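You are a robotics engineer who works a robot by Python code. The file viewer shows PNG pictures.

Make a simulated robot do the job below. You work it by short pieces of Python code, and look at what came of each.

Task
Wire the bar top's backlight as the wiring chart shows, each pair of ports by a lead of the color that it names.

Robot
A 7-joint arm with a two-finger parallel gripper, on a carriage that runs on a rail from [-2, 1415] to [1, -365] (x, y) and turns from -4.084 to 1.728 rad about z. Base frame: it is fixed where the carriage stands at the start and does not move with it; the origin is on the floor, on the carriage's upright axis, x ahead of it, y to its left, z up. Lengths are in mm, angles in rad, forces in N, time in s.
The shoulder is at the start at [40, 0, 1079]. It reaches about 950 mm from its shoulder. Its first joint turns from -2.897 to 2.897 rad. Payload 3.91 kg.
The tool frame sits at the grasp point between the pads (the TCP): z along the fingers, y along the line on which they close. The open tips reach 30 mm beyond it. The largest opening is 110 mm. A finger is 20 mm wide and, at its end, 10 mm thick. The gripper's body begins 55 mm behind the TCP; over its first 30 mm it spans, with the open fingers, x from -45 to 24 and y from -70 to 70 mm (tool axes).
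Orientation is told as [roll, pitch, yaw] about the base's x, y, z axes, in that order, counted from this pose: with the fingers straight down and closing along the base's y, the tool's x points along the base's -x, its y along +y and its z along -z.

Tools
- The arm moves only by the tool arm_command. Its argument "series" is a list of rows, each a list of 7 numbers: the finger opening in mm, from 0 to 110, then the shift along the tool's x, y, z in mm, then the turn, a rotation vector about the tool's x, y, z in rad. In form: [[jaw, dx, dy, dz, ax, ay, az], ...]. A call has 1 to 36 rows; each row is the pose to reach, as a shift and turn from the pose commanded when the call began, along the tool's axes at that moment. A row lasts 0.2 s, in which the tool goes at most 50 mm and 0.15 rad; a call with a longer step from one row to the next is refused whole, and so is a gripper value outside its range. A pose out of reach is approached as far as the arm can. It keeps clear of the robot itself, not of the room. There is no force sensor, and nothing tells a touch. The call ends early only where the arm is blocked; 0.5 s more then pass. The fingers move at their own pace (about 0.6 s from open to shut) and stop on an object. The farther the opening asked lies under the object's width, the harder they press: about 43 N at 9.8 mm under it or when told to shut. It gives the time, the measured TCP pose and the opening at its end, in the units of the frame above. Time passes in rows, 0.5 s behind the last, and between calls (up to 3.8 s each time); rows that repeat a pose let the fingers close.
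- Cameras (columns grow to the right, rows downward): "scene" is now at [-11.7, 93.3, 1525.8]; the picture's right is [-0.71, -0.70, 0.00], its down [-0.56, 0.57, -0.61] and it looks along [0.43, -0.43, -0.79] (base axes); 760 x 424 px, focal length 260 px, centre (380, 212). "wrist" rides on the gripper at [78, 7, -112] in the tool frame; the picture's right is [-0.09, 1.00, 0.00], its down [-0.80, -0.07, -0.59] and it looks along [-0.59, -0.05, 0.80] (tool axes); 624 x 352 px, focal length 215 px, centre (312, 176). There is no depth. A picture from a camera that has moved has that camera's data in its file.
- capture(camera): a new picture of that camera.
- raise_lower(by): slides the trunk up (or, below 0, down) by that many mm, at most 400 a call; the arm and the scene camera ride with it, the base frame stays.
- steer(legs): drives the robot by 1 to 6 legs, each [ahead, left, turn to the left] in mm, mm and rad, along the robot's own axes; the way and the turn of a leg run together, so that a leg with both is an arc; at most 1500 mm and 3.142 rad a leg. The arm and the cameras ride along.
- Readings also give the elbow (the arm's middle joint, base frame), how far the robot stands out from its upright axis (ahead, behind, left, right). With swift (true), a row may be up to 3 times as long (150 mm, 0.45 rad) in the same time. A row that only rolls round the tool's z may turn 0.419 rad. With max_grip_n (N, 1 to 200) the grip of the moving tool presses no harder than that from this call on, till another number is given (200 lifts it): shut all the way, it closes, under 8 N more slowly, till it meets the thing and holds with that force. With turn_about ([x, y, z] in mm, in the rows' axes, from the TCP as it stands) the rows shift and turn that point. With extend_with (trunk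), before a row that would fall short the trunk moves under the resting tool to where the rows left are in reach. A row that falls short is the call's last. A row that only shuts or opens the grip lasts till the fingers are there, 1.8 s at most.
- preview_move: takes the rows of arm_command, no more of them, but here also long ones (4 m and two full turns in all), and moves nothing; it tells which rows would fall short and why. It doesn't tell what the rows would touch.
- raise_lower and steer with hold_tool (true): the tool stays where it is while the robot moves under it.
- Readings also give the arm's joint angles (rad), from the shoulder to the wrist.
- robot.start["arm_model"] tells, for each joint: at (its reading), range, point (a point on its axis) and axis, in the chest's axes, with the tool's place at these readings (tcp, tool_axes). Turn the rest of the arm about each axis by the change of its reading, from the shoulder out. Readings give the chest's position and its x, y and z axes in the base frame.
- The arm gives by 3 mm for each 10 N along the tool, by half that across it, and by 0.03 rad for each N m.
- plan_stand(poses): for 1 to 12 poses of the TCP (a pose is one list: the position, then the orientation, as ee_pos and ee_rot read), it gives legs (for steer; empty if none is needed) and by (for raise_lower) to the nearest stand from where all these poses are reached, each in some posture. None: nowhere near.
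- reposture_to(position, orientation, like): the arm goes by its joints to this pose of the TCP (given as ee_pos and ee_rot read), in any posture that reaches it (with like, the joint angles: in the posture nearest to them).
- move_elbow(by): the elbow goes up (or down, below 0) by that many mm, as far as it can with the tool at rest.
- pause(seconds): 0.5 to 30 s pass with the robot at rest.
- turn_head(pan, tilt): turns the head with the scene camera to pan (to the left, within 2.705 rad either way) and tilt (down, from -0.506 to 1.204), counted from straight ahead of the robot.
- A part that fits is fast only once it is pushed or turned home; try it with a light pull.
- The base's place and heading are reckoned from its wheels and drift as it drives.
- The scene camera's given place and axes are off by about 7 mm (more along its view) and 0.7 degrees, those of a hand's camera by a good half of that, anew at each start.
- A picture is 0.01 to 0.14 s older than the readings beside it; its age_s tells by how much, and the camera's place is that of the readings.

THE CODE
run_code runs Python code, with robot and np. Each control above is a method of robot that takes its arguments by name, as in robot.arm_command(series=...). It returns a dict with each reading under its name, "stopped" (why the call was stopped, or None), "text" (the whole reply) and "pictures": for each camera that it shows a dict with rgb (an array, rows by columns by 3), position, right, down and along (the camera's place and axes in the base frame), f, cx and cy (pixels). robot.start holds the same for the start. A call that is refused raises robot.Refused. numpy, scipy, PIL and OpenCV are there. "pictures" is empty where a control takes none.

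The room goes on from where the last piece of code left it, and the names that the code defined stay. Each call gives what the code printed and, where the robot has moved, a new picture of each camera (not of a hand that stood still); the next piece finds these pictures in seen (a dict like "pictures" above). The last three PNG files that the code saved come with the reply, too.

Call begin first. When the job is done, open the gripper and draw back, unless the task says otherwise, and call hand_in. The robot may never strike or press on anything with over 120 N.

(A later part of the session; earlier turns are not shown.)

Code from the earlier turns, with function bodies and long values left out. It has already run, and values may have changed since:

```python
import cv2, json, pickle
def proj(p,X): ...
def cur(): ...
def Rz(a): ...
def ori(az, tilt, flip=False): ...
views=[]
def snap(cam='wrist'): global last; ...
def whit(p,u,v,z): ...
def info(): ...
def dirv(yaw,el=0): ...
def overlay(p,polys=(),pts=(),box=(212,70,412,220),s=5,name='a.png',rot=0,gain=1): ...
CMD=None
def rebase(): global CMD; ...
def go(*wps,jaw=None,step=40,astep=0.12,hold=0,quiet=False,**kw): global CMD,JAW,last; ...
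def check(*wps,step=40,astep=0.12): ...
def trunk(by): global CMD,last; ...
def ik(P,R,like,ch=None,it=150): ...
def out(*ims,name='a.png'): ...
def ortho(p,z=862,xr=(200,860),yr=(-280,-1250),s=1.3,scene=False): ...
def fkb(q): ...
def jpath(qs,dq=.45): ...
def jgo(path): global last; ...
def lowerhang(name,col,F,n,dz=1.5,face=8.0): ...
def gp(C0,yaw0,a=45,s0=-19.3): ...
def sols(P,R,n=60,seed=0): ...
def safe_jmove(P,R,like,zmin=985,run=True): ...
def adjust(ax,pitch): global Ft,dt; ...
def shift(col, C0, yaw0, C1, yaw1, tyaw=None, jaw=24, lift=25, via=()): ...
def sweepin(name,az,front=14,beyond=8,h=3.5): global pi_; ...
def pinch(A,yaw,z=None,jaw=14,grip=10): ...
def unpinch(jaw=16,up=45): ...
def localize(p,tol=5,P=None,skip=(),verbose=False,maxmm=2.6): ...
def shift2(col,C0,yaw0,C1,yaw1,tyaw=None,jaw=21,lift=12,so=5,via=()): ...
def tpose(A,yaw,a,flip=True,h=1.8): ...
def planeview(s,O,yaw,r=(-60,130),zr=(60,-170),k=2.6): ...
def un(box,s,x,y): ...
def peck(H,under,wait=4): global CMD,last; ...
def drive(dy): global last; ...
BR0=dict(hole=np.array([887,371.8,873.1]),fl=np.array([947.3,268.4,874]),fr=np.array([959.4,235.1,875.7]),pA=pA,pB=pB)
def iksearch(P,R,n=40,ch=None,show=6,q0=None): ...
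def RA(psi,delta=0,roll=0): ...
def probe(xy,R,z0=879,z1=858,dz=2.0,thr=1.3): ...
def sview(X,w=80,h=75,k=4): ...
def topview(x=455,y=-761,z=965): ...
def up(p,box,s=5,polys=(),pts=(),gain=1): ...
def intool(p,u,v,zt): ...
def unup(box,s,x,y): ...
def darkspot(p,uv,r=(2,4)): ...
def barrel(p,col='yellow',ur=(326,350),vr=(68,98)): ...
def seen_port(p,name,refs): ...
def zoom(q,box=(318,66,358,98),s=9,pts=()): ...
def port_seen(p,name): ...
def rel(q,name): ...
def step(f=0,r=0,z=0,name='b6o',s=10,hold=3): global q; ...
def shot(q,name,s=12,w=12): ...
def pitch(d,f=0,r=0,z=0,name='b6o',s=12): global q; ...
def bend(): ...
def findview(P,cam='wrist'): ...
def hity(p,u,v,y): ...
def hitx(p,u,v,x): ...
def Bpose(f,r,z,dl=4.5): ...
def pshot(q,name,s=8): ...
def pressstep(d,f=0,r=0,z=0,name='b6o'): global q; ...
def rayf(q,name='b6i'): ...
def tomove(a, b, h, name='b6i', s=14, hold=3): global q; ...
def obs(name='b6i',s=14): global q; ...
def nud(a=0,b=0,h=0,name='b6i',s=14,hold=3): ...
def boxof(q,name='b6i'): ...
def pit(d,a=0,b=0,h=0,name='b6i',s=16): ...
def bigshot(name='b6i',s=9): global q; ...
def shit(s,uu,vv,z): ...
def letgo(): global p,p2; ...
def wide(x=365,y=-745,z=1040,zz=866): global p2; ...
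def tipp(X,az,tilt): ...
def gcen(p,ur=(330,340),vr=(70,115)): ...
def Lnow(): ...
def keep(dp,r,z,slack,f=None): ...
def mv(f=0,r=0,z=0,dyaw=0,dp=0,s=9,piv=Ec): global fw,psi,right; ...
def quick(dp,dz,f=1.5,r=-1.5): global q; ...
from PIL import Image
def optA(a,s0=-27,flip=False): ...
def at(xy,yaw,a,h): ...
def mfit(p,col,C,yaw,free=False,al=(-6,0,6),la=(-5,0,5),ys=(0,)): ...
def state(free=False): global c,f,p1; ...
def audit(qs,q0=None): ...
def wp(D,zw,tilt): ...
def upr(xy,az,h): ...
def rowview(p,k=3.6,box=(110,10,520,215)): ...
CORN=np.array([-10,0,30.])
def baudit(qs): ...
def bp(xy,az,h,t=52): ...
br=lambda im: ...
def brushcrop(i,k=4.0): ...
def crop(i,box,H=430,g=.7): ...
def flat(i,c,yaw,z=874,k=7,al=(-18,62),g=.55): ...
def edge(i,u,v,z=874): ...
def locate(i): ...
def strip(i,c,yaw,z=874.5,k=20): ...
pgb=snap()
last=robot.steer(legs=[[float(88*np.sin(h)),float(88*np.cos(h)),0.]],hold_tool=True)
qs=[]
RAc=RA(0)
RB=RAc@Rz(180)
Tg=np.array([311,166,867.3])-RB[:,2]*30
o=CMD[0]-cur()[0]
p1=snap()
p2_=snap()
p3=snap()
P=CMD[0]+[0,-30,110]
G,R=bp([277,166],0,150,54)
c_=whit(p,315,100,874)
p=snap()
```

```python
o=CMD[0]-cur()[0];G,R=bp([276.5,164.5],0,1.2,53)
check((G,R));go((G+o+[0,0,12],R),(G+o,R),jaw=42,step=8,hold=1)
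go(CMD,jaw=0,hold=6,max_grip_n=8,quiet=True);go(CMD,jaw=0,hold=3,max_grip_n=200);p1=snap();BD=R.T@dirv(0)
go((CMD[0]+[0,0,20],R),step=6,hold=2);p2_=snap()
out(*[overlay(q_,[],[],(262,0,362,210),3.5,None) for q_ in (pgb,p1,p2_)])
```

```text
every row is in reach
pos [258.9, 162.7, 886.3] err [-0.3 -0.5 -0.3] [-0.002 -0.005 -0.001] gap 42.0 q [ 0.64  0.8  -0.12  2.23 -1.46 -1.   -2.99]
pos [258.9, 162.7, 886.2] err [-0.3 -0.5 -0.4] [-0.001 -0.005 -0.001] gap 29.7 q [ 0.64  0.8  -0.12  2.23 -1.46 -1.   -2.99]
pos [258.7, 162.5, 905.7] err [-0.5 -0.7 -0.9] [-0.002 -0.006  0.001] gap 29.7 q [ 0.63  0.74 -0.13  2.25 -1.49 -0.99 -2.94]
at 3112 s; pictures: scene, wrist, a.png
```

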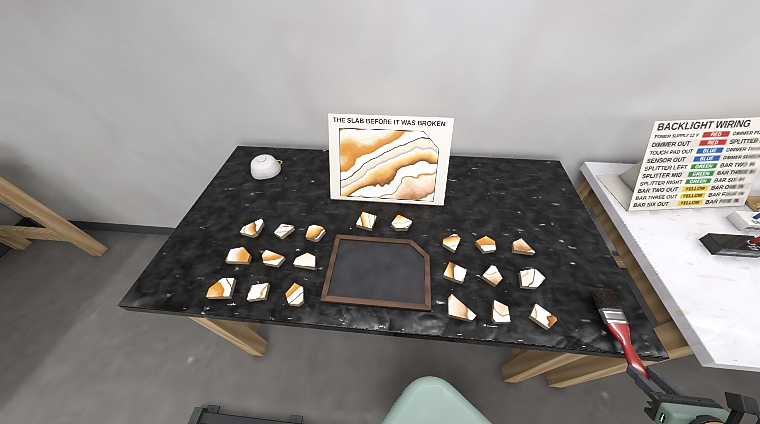

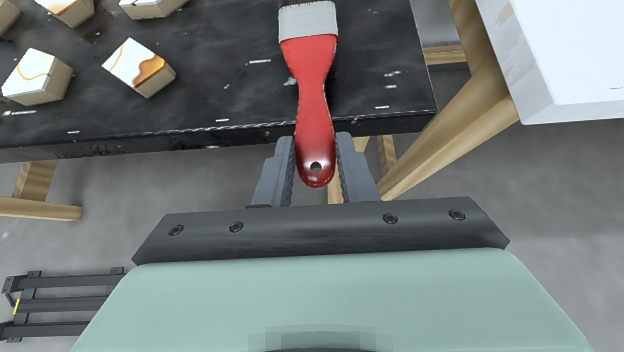

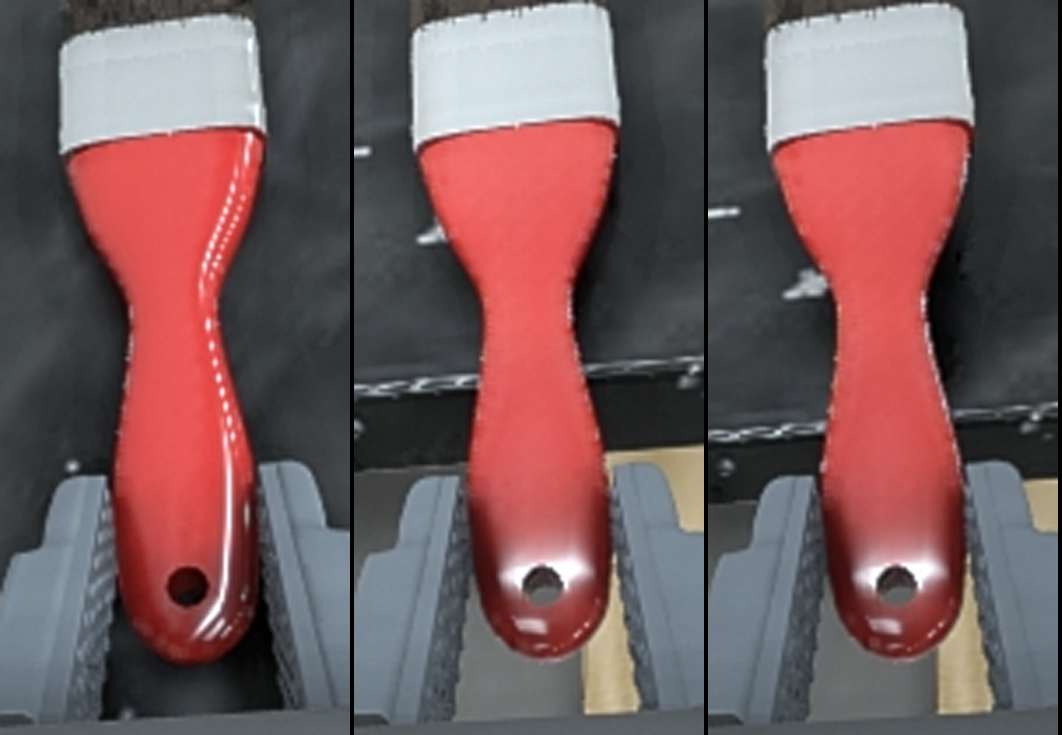

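```python
go(bp([290,168],0,70,54),step=12,hold=1,quiet=True)
qz,e,el,w=ik(*bp([635,262],-50,195,54),[-0.85,0.65,-0.7,1.85,-1.5,0.15,-0.95]);print(qz.round(2),e)
path=[qs[3],qs[2],qs[1],qs[0],qz]
T=[];q0=np.array(last['joint angles'],float)
for q1 in path:
    T+=[fkb(q0+(q1-q0)*s_) for s_ in np.linspace(0,1,8)];q0=q1
zmin=min((t[0]+t[1]@(CORN+BD*205))[2] for t in T);print(zmin);assert zmin>915
jgo(jpath(path,.3))
go(bp([680,320],-55,185,54),step=15,hold=1)
h=last['robot x, y, heading'][2];last=robot.steer(legs=[[float(-80*np.sin(h)),float(-80*np.cos(h)),0.]],hold_tool=True);rebase()
last=robot.raise_lower(by=-90,hold_tool=True);rebase();info();print(last['robot x, y, heading'])
W=[bp([720,330],-57,165,54),bp([820,345],-58,90,54),bp([859,351],-59,35,54),bp([859,351],-59,3,54)];check(*W)
p=snap();out(*[overlay(q_,[],[],(262,0,362,210),3.5,None) for q_ in (pgb,p)])
```

```text
[-0.91  0.64 -0.68  1.84 -1.52  0.17 -0.98] 1.6140428288623166e-13
932.2676218568921
q [-0.894, 0.632, -0.665, 1.831, -1.52, 0.176, -0.99] elbow [279.3, 572.0, 1410.6] chest [1.0, 559.3, 1121.5]
pos [668.5, 333.6, 1069.1] err [-1.  -1.5 -0.2] [-0.001 -0.001  0.004] gap 29.7 q [-0.87  0.68 -0.47  1.69 -1.2   0.43 -1.22]
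q [-0.932, 0.524, -0.344, 1.628, -1.028, 0.688, -1.438] elbow [248.1, 502.6, 1348.0] chest [-0.8, 479.6, 1033.4]
[-5.3, 481.4, -0.656]
every row is in reach
at 3132 s; pictures: scene, wrist, a.png
```

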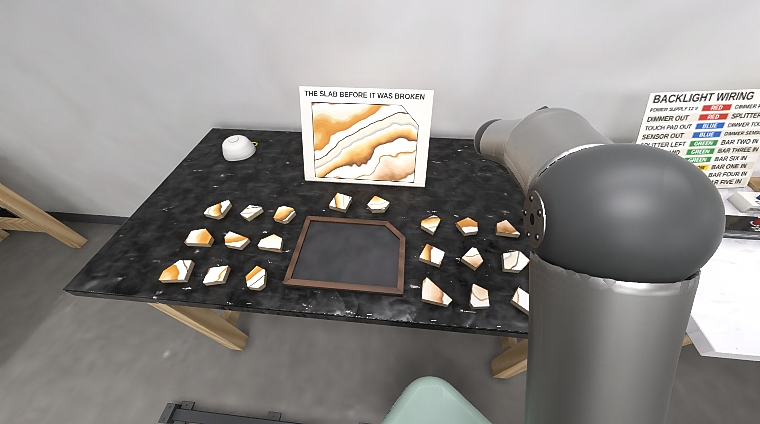

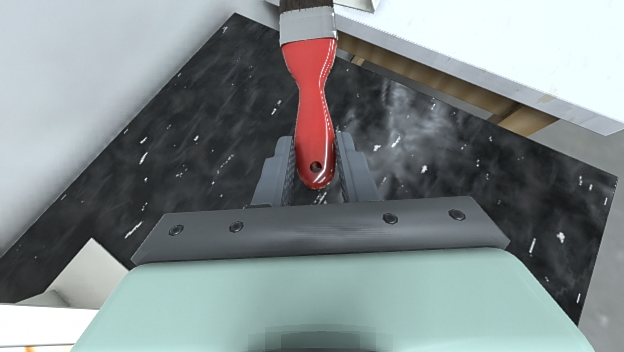

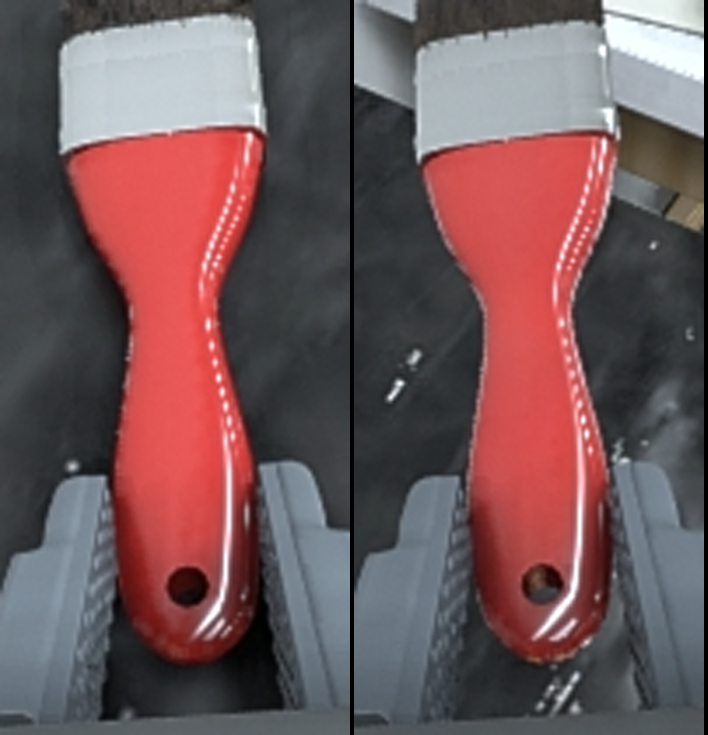

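```python
go(W[0],W[1],step=18,astep=.06,quiet=True)
go(bp([859,351],-59,35,54.7),bp([859,351],-59,10,54.7),step=10,astep=.05,hold=2);o=CMD[0]-cur()[0]
G,R=bp([859,351],-59,3.2,54.7);go((G+o,R),step=3,hold=3)
go(CMD,jaw=34,hold=2,quiet=True);go(CMD,jaw=60,hold=1,quiet=True)
go((CMD[0]+[-6,0,45],CMD[1]),step=12,hold=1,quiet=True)
G,R=tpose([899,331],-35,52,True,h=4);go((G+[-25,0,70],R),(G+[-5,0,45],R),jaw=70,step=15,hold=2)
p=snap()
Image.fromarray(np.hstack([ortho(BR0['top'],870,(830,1010),(400,150),3.2),ortho(p,870,(830,1010),(400,150),3.2)])).save('a.png')
```

```text
pos [849.7, 365.6, 894.8] err [ 0.3 -1.4  0.8] [-0.003 -0.002  0.002] gap 29.7 q [-0.78  1.34 -0.19  0.53 -0.83  0.98 -1.61]
pos [850.1, 368.5, 887.5] err [1.1 0.  1. ] [-0.003 -0.002  0.001] gap 29.7 q [-0.78  1.36 -0.19  0.52 -0.83  0.98 -1.6 ]
pos [879.7, 341.1, 934.4] err [0.  0.1 0.5] [-0.001 -0.004  0.003] gap 69.7 q [-0.64  1.17 -0.04  0.75 -0.85  0.58 -1.97]
at 3143 s; pictures: scene, wrist, a.png
```

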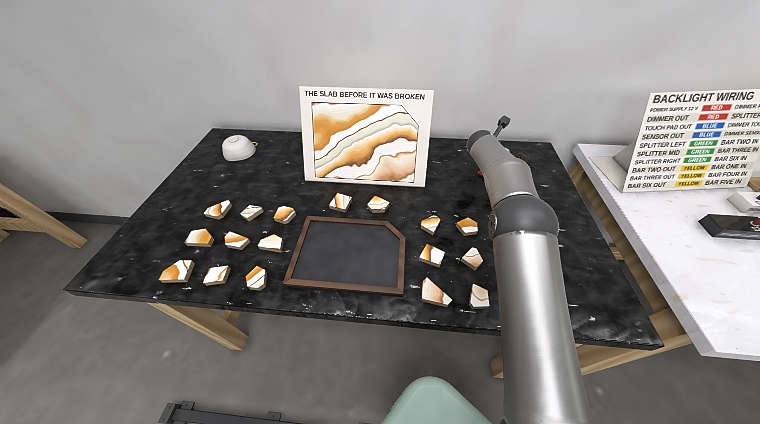

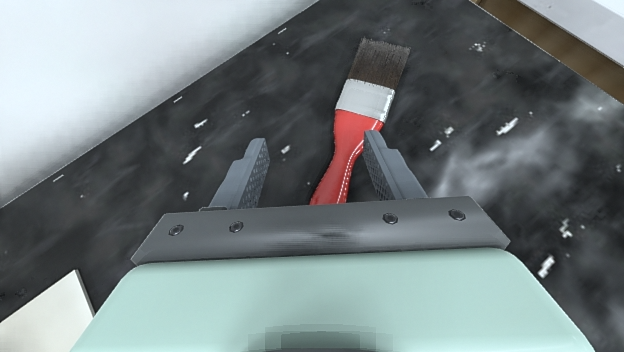

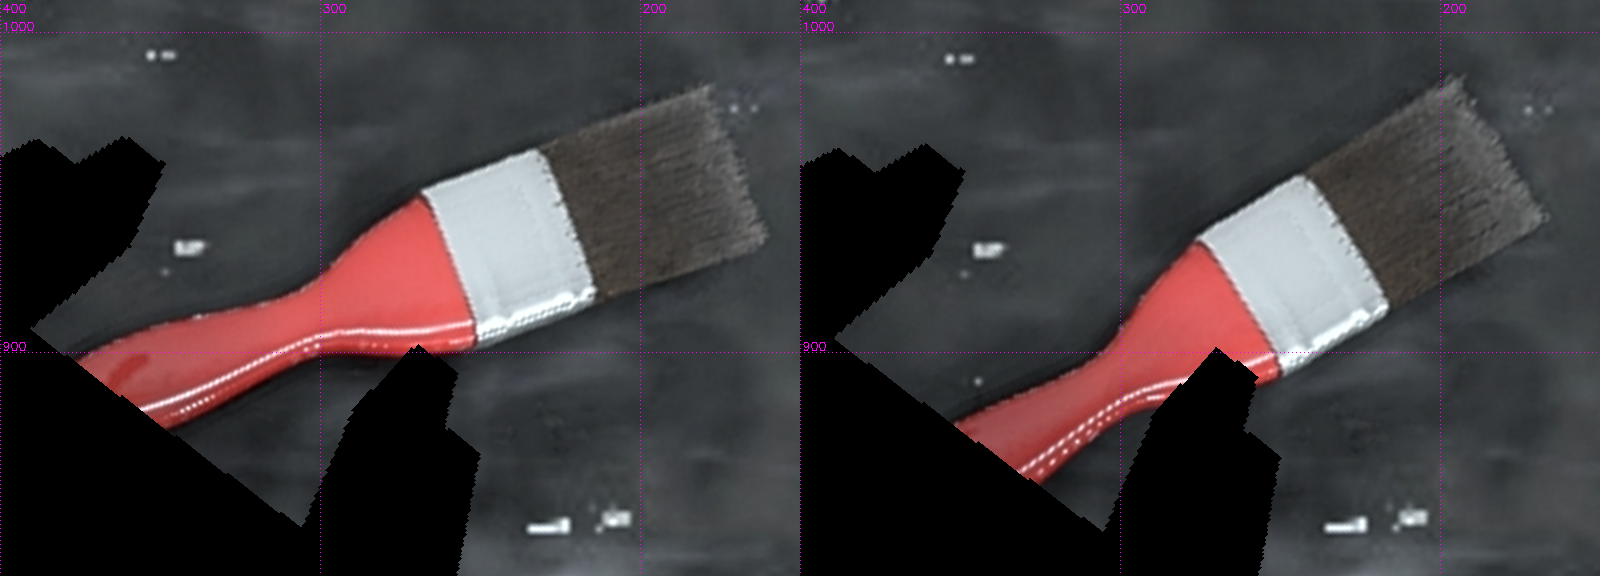

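```python
A0=np.array([859,352.]);A1=A0+dirv(26)[:2]*32
W=[bp(A0,-52,40,54),bp(A0,-52,5,54),bp(A1,-50,5,54),bp(A1,-50,45,54)];check(*W)
go(W[0],jaw=42,step=15,hold=2);p0=snap();o=CMD[0]-cur()[0]
go((W[1][0]+o,W[1][1]),step=8,hold=1,quiet=True);go((W[2][0]+o,W[2][1]),step=3,hold=2);p1=snap()
go(CMD,jaw=60,hold=1,quiet=True);go(W[3],step=12,quiet=True)
G,R=tpose([899,331],-35,52,True,h=4);go((G+[-15,10,65],R),jaw=70,step=15,hold=2)
p=snap()
Image.fromarray(np.hstack([ortho(BR0['top'],870,(830,1010),(400,150),3.2),ortho(p,870,(830,1010),(400,150),3.2)])).save('a.png')
```

```text
every row is in reach
pos [850.3, 366.3, 925.3] err [ 2.6 -0.2  1. ] [-0.004 -0.004  0.001] gap 41.7 q [-0.78  1.2  -0.19  0.76 -0.86  0.82 -1.64]
pos [872.4, 380.3, 889.0] err [-0.9 -0.   0.8] [-0.004 -0.002  0.   ] gap 41.7 q [-0.76  1.38 -0.14  0.47 -0.83  0.88 -1.74]
pos [869.1, 351.7, 953.6] err [-0.6  0.7 -0.3] [ 0.     0.    -0.002] gap 69.9 q [-0.66  1.1  -0.06  0.84 -0.84  0.58 -1.96]
at 3153 s; pictures: scene, wrist, a.png
```

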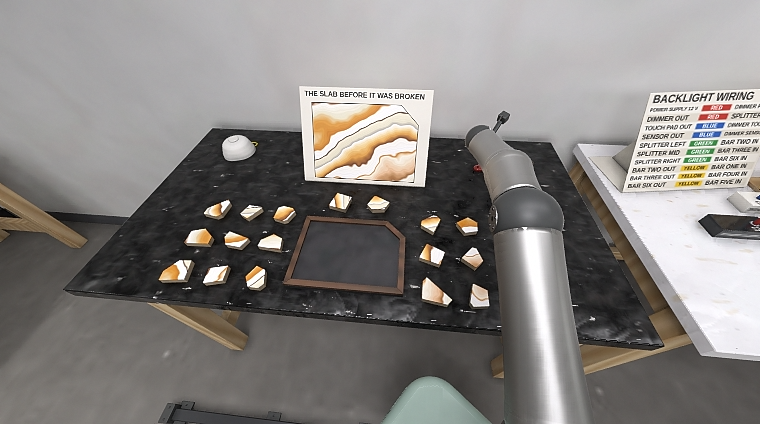

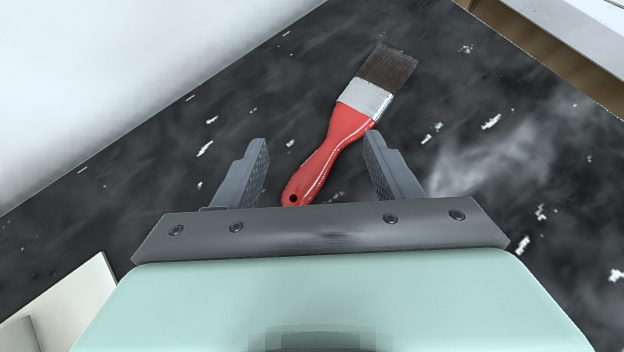

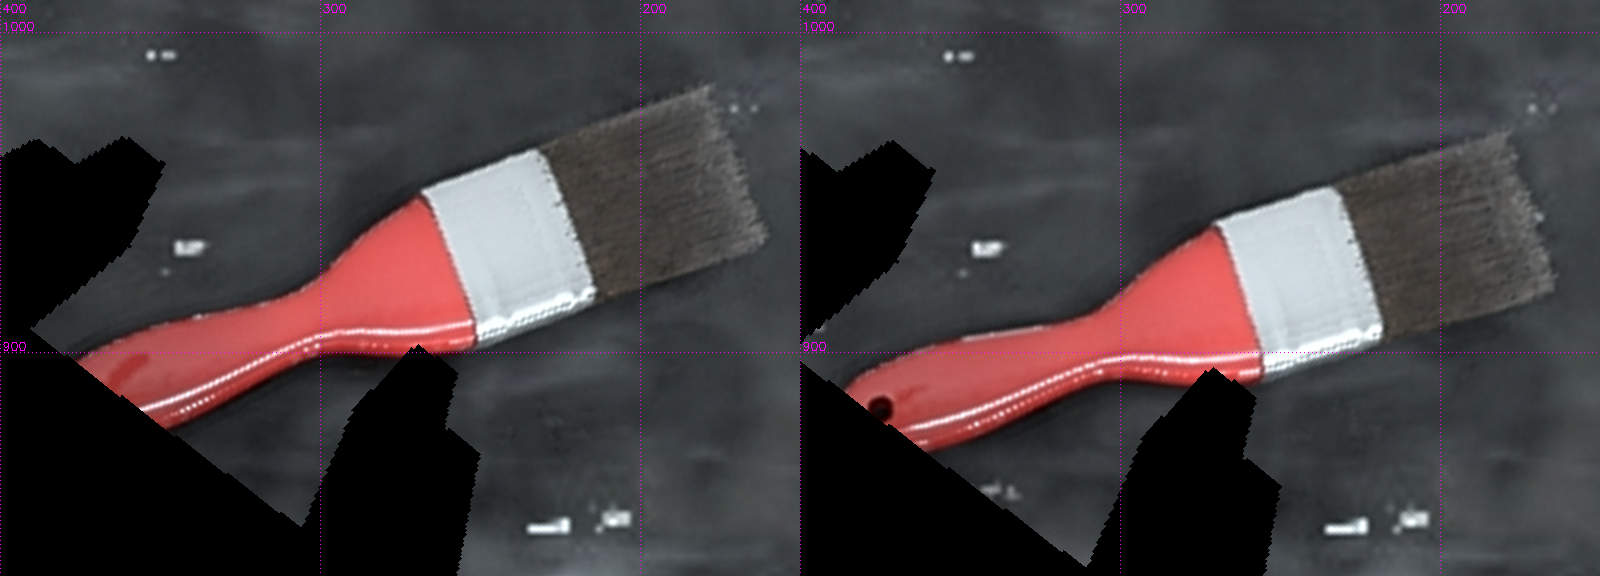

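```python
go((np.array([820,350,1020.]),CMD[1]),(np.array([620,330,1080.]),ori(-35,45,True)),jaw=100,step=25,hold=1)
trunk(80)
go((np.array([500,300,1150.]),ori(-35,35,True)),step=25,hold=1)
r=robot.turn_head(pan=0.75,tilt=0.85);sB=snap('scene')
br=lambda im:np.clip(im.astype(float)*1.2,0,255).astype(np.uint8)
sA=views[474]
Image.fromarray(np.vstack([br(ortho(sA,875,(310,1090),(1500,50),.62,scene=True)),br(ortho(sB,875,(310,1090),(1500,50),.62,scene=True))])).save('b.png')
drive(-480)
r=robot.turn_head(pan=-0.13,tilt=0.91);s=snap('scene')
s0=robot.start['pictures']['scene']
Image.fromarray(np.vstack([cv2.resize(s0['rgb'][:330,150:],None,fx=2,fy=2,interpolation=cv2.INTER_CUBIC),cv2.resize(s['rgb'][:330,150:],None,fx=2,fy=2,interpolation=cv2.INTER_CUBIC)])).save('a.png')
```

```text
pos [620.5, 328.9, 1080.4] err [ 0.5 -1.1  0.4] [-0.    -0.004  0.006] gap 99.6 q [-0.64  0.3  -0.1   1.84 -0.87  0.43 -1.93]
chest [-0.4, 478.4, 1111.3] None
pos [502.3, 302.1, 1151.0] err [2.3 2.1 1. ] [-0.007 -0.005 -0.   ] gap 99.6 q [-0.48  0.07 -0.05  2.1  -0.52  0.45 -2.34]
[3.1, -5.3, -0.657] None [500.7, -185.7, 1150.7]
at 3165 s; pictures: scene, wrist, b.png, a.png
```

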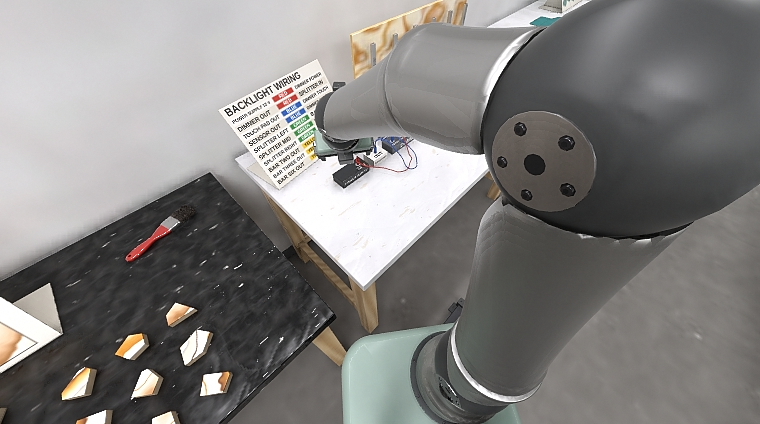

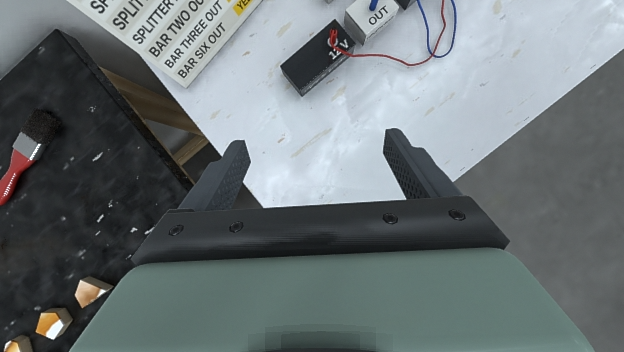

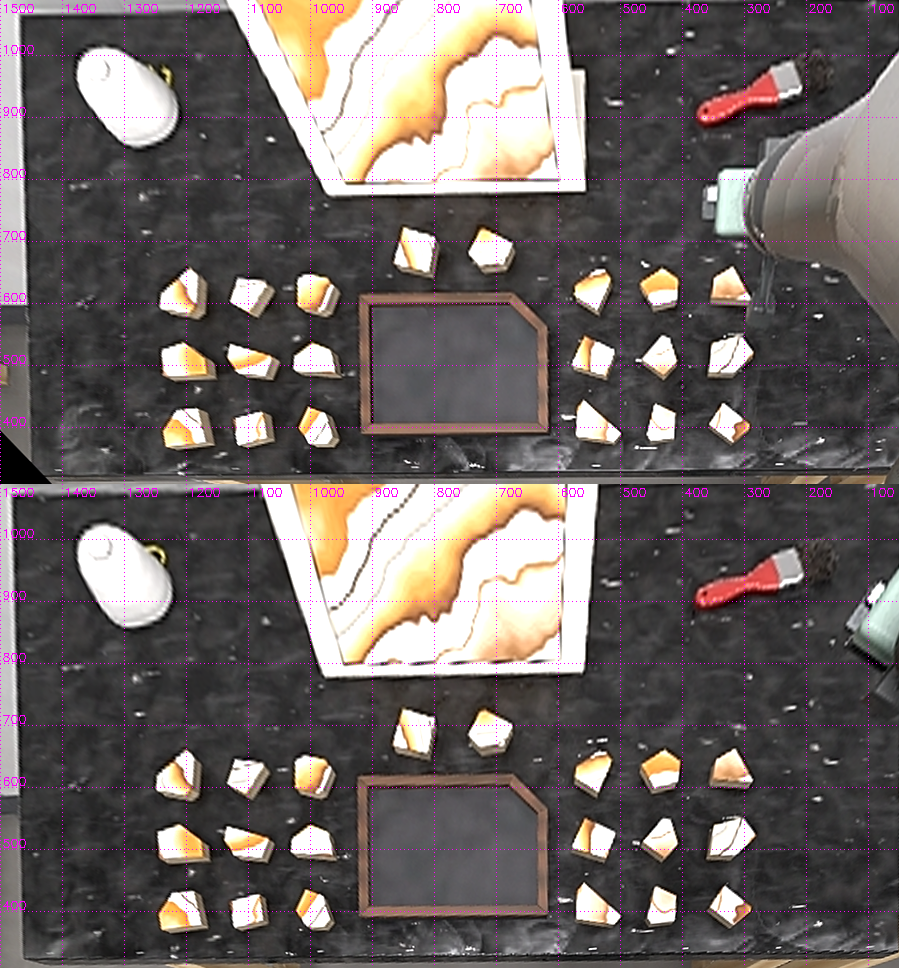

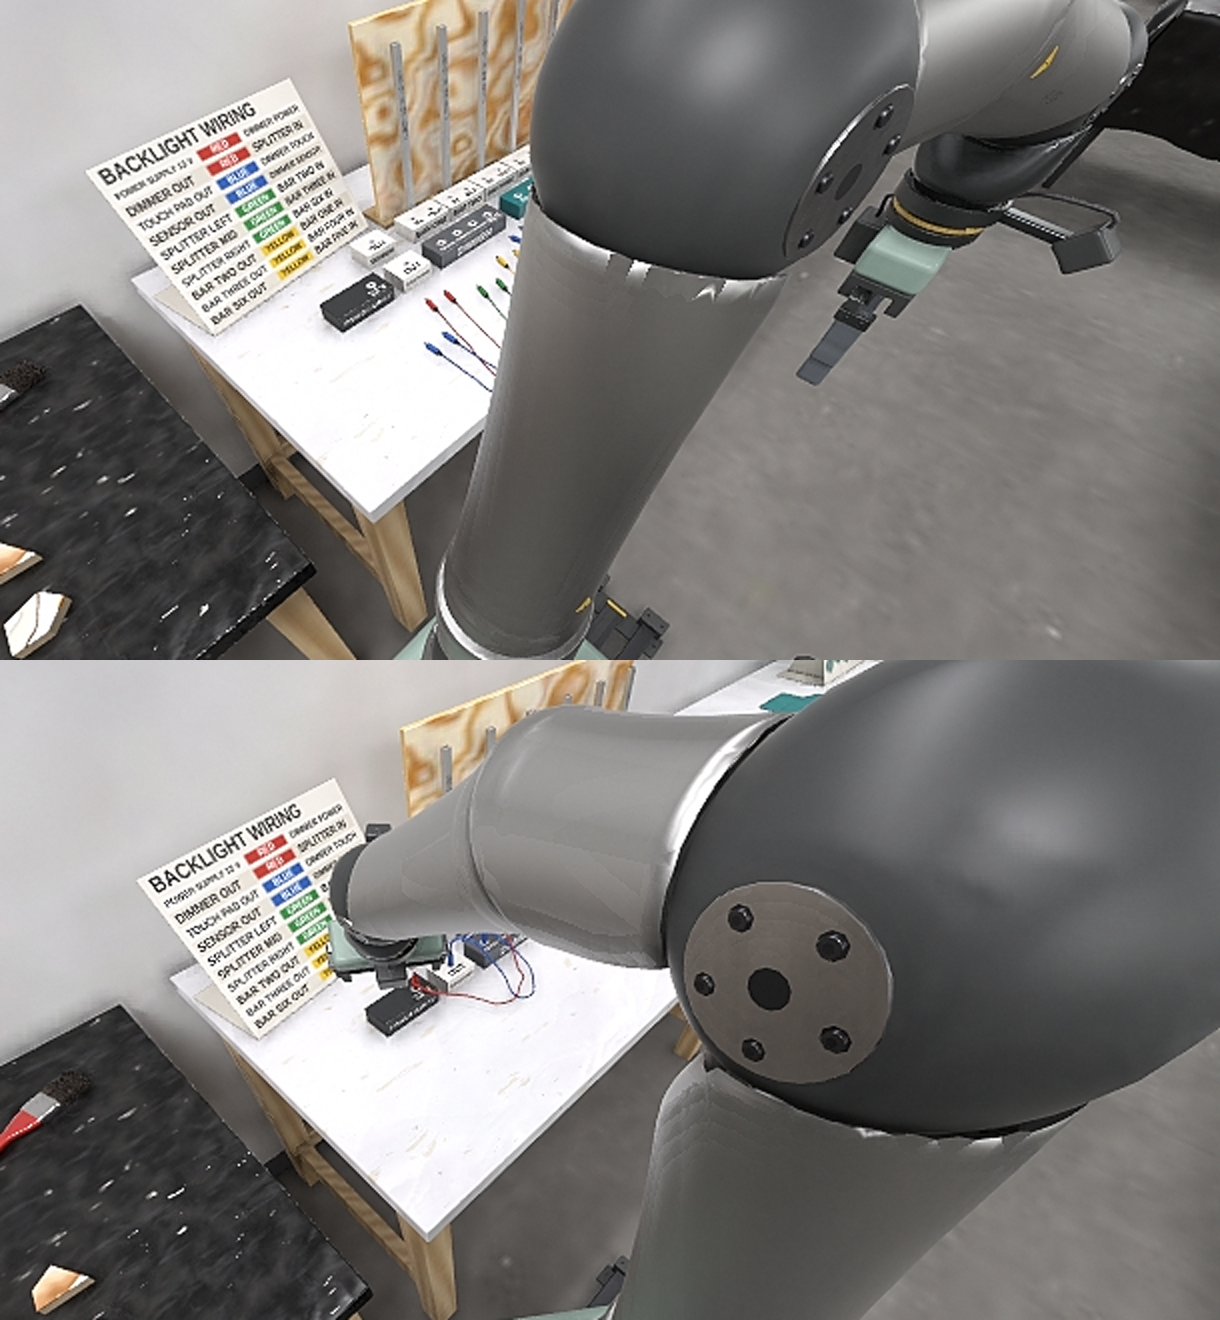

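```python
drive(-340)
go((np.array([540,-620,1150.]),ori(-10,50,True)),(np.array([560,-760,1120.]),ori(0,55,True)),jaw=105,step=25,astep=.1,hold=2)
p=snap()
Image.fromarray(cv2.resize(p['rgb'][:215],None,fx=2.8,fy=2.8,interpolation=cv2.INTER_CUBIC)).save('b.png')
go((np.array([400,-820,1160.]),ori(-30,35,True)),(np.array([200,-900,1160.]),ori(-65,25,True)),step=30,astep=.1,hold=2)
r=robot.turn_head(pan=0.1,tilt=0.85);s=snap('scene')
u,v=proj(s,np.array([680,-760,890.])).astype(int)
Image.fromarray(cv2.resize(s['rgb'][max(v-90,0):v+80,u-140:u+140],None,fx=5.5,fy=5.5,interpolation=cv2.INTER_CUBIC)).save('a.png')
print(last['finger_gap'])
```

```text
[-2.7, -350.1, -0.66] None [500.6, -528.2, 1149.7]
pos [557.7, -762.4, 1120.1] err [-2.3 -2.4  0.1] [-0.001  0.001 -0.015] gap 104.8 q [ 1.01  1.42  1.75  1.72 -1.5   0.77 -3.01]
pos [201.8, -900.4, 1160.7] err [ 1.8 -0.4  0.7] [-0.002 -0.001  0.003] gap 104.8 q [ 1.61  1.04  1.76  1.78 -1.31  1.29 -2.4 ]
104.8
at 3176 s; pictures: scene, wrist, b.png, a.png
```

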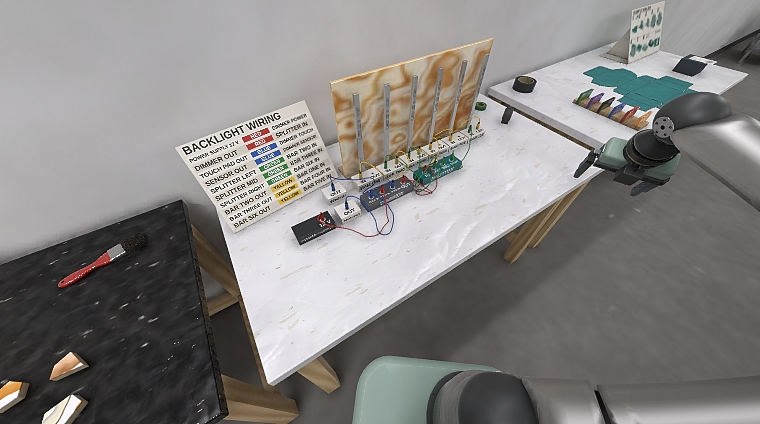

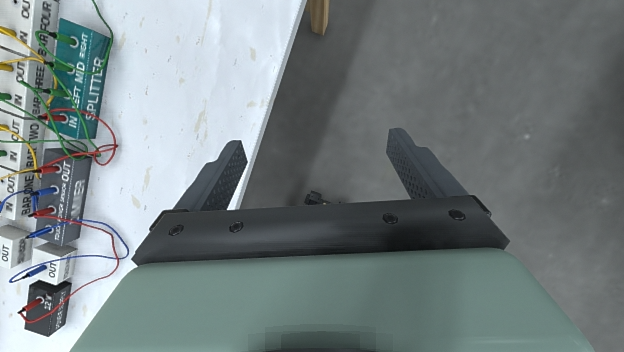

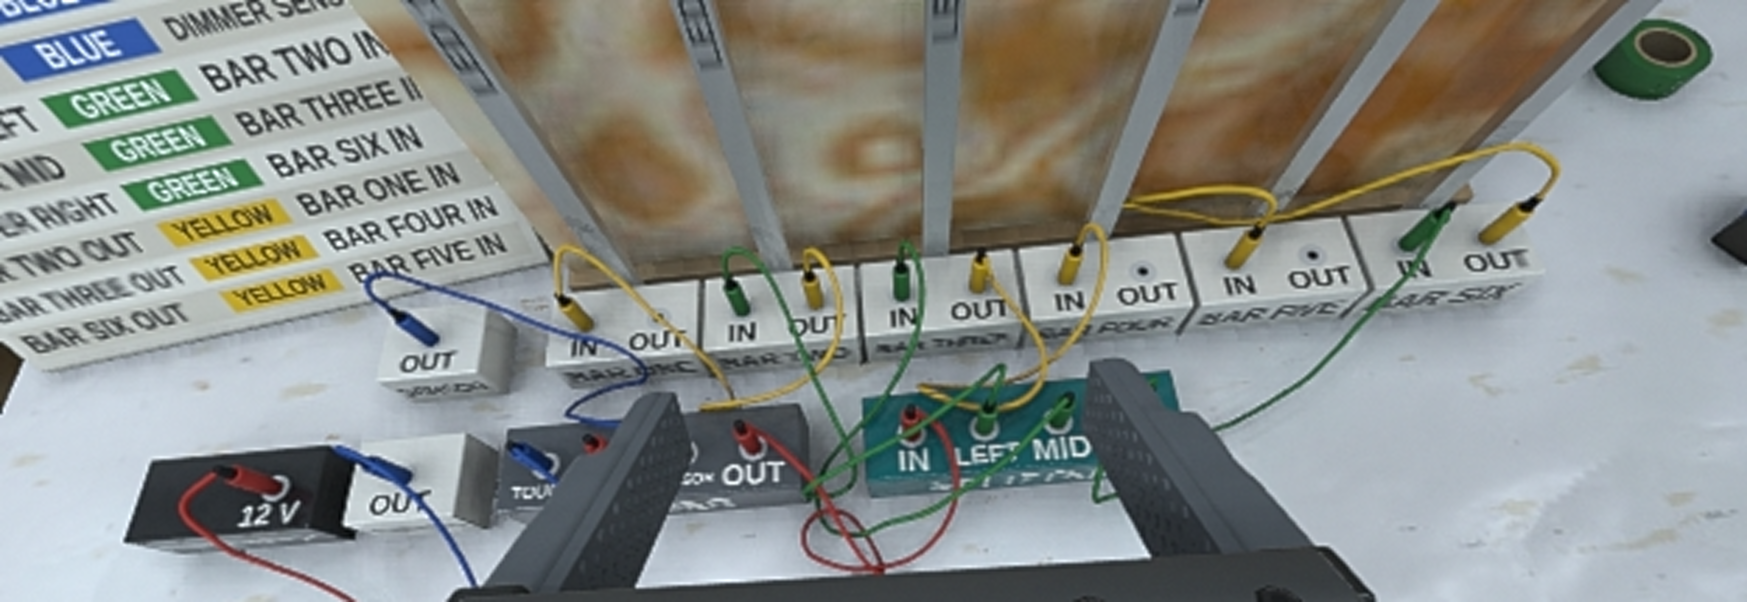

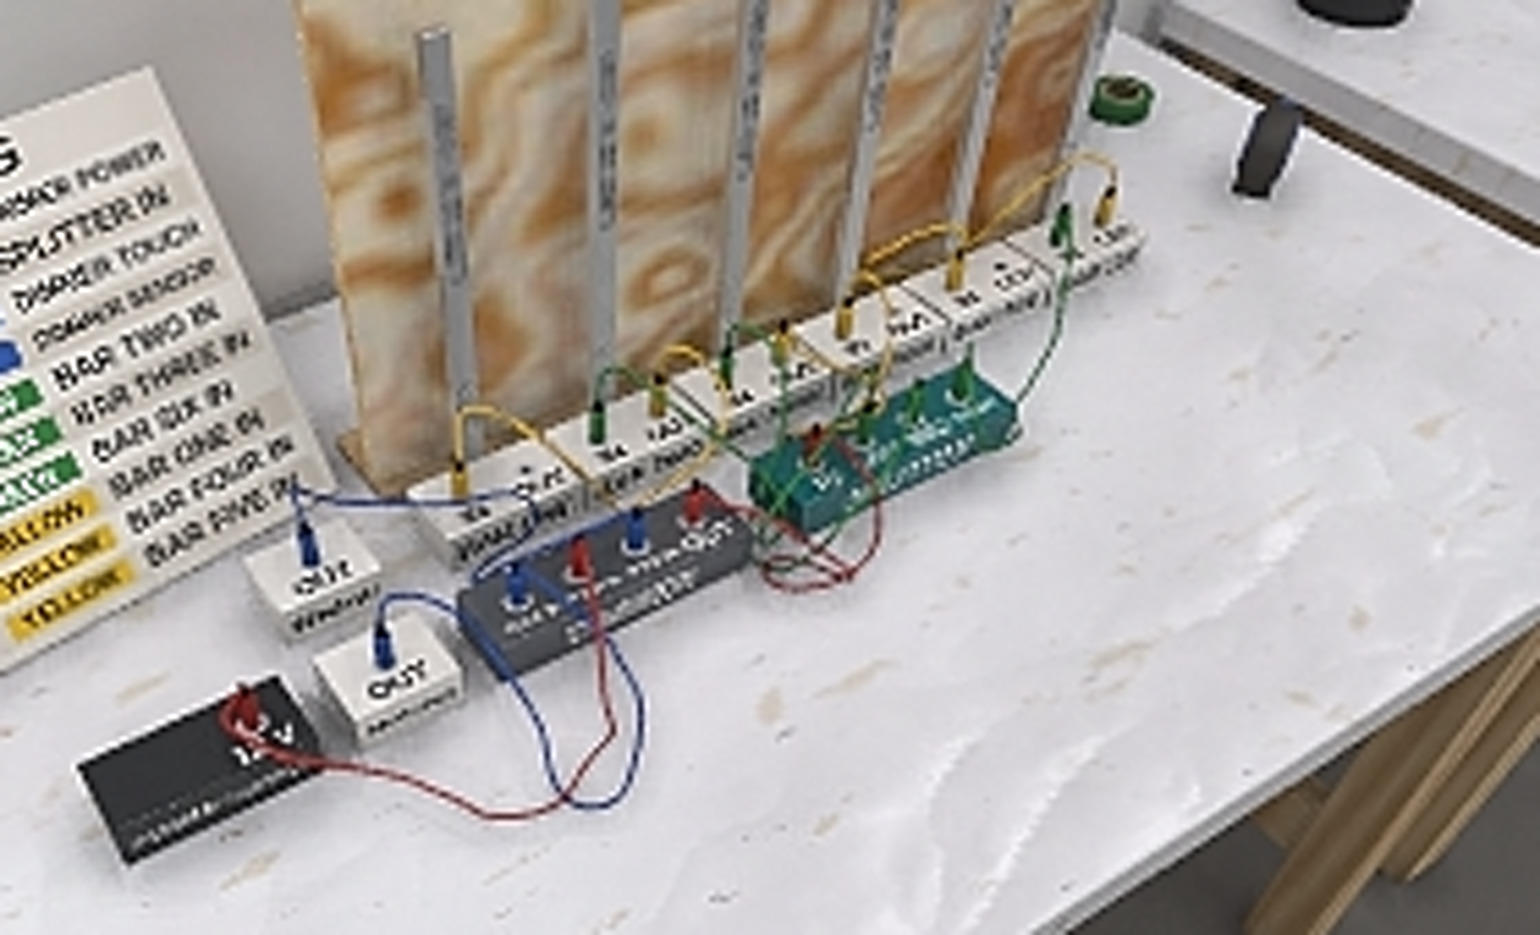

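Request:
hand_in()

```text
Handed in.
```

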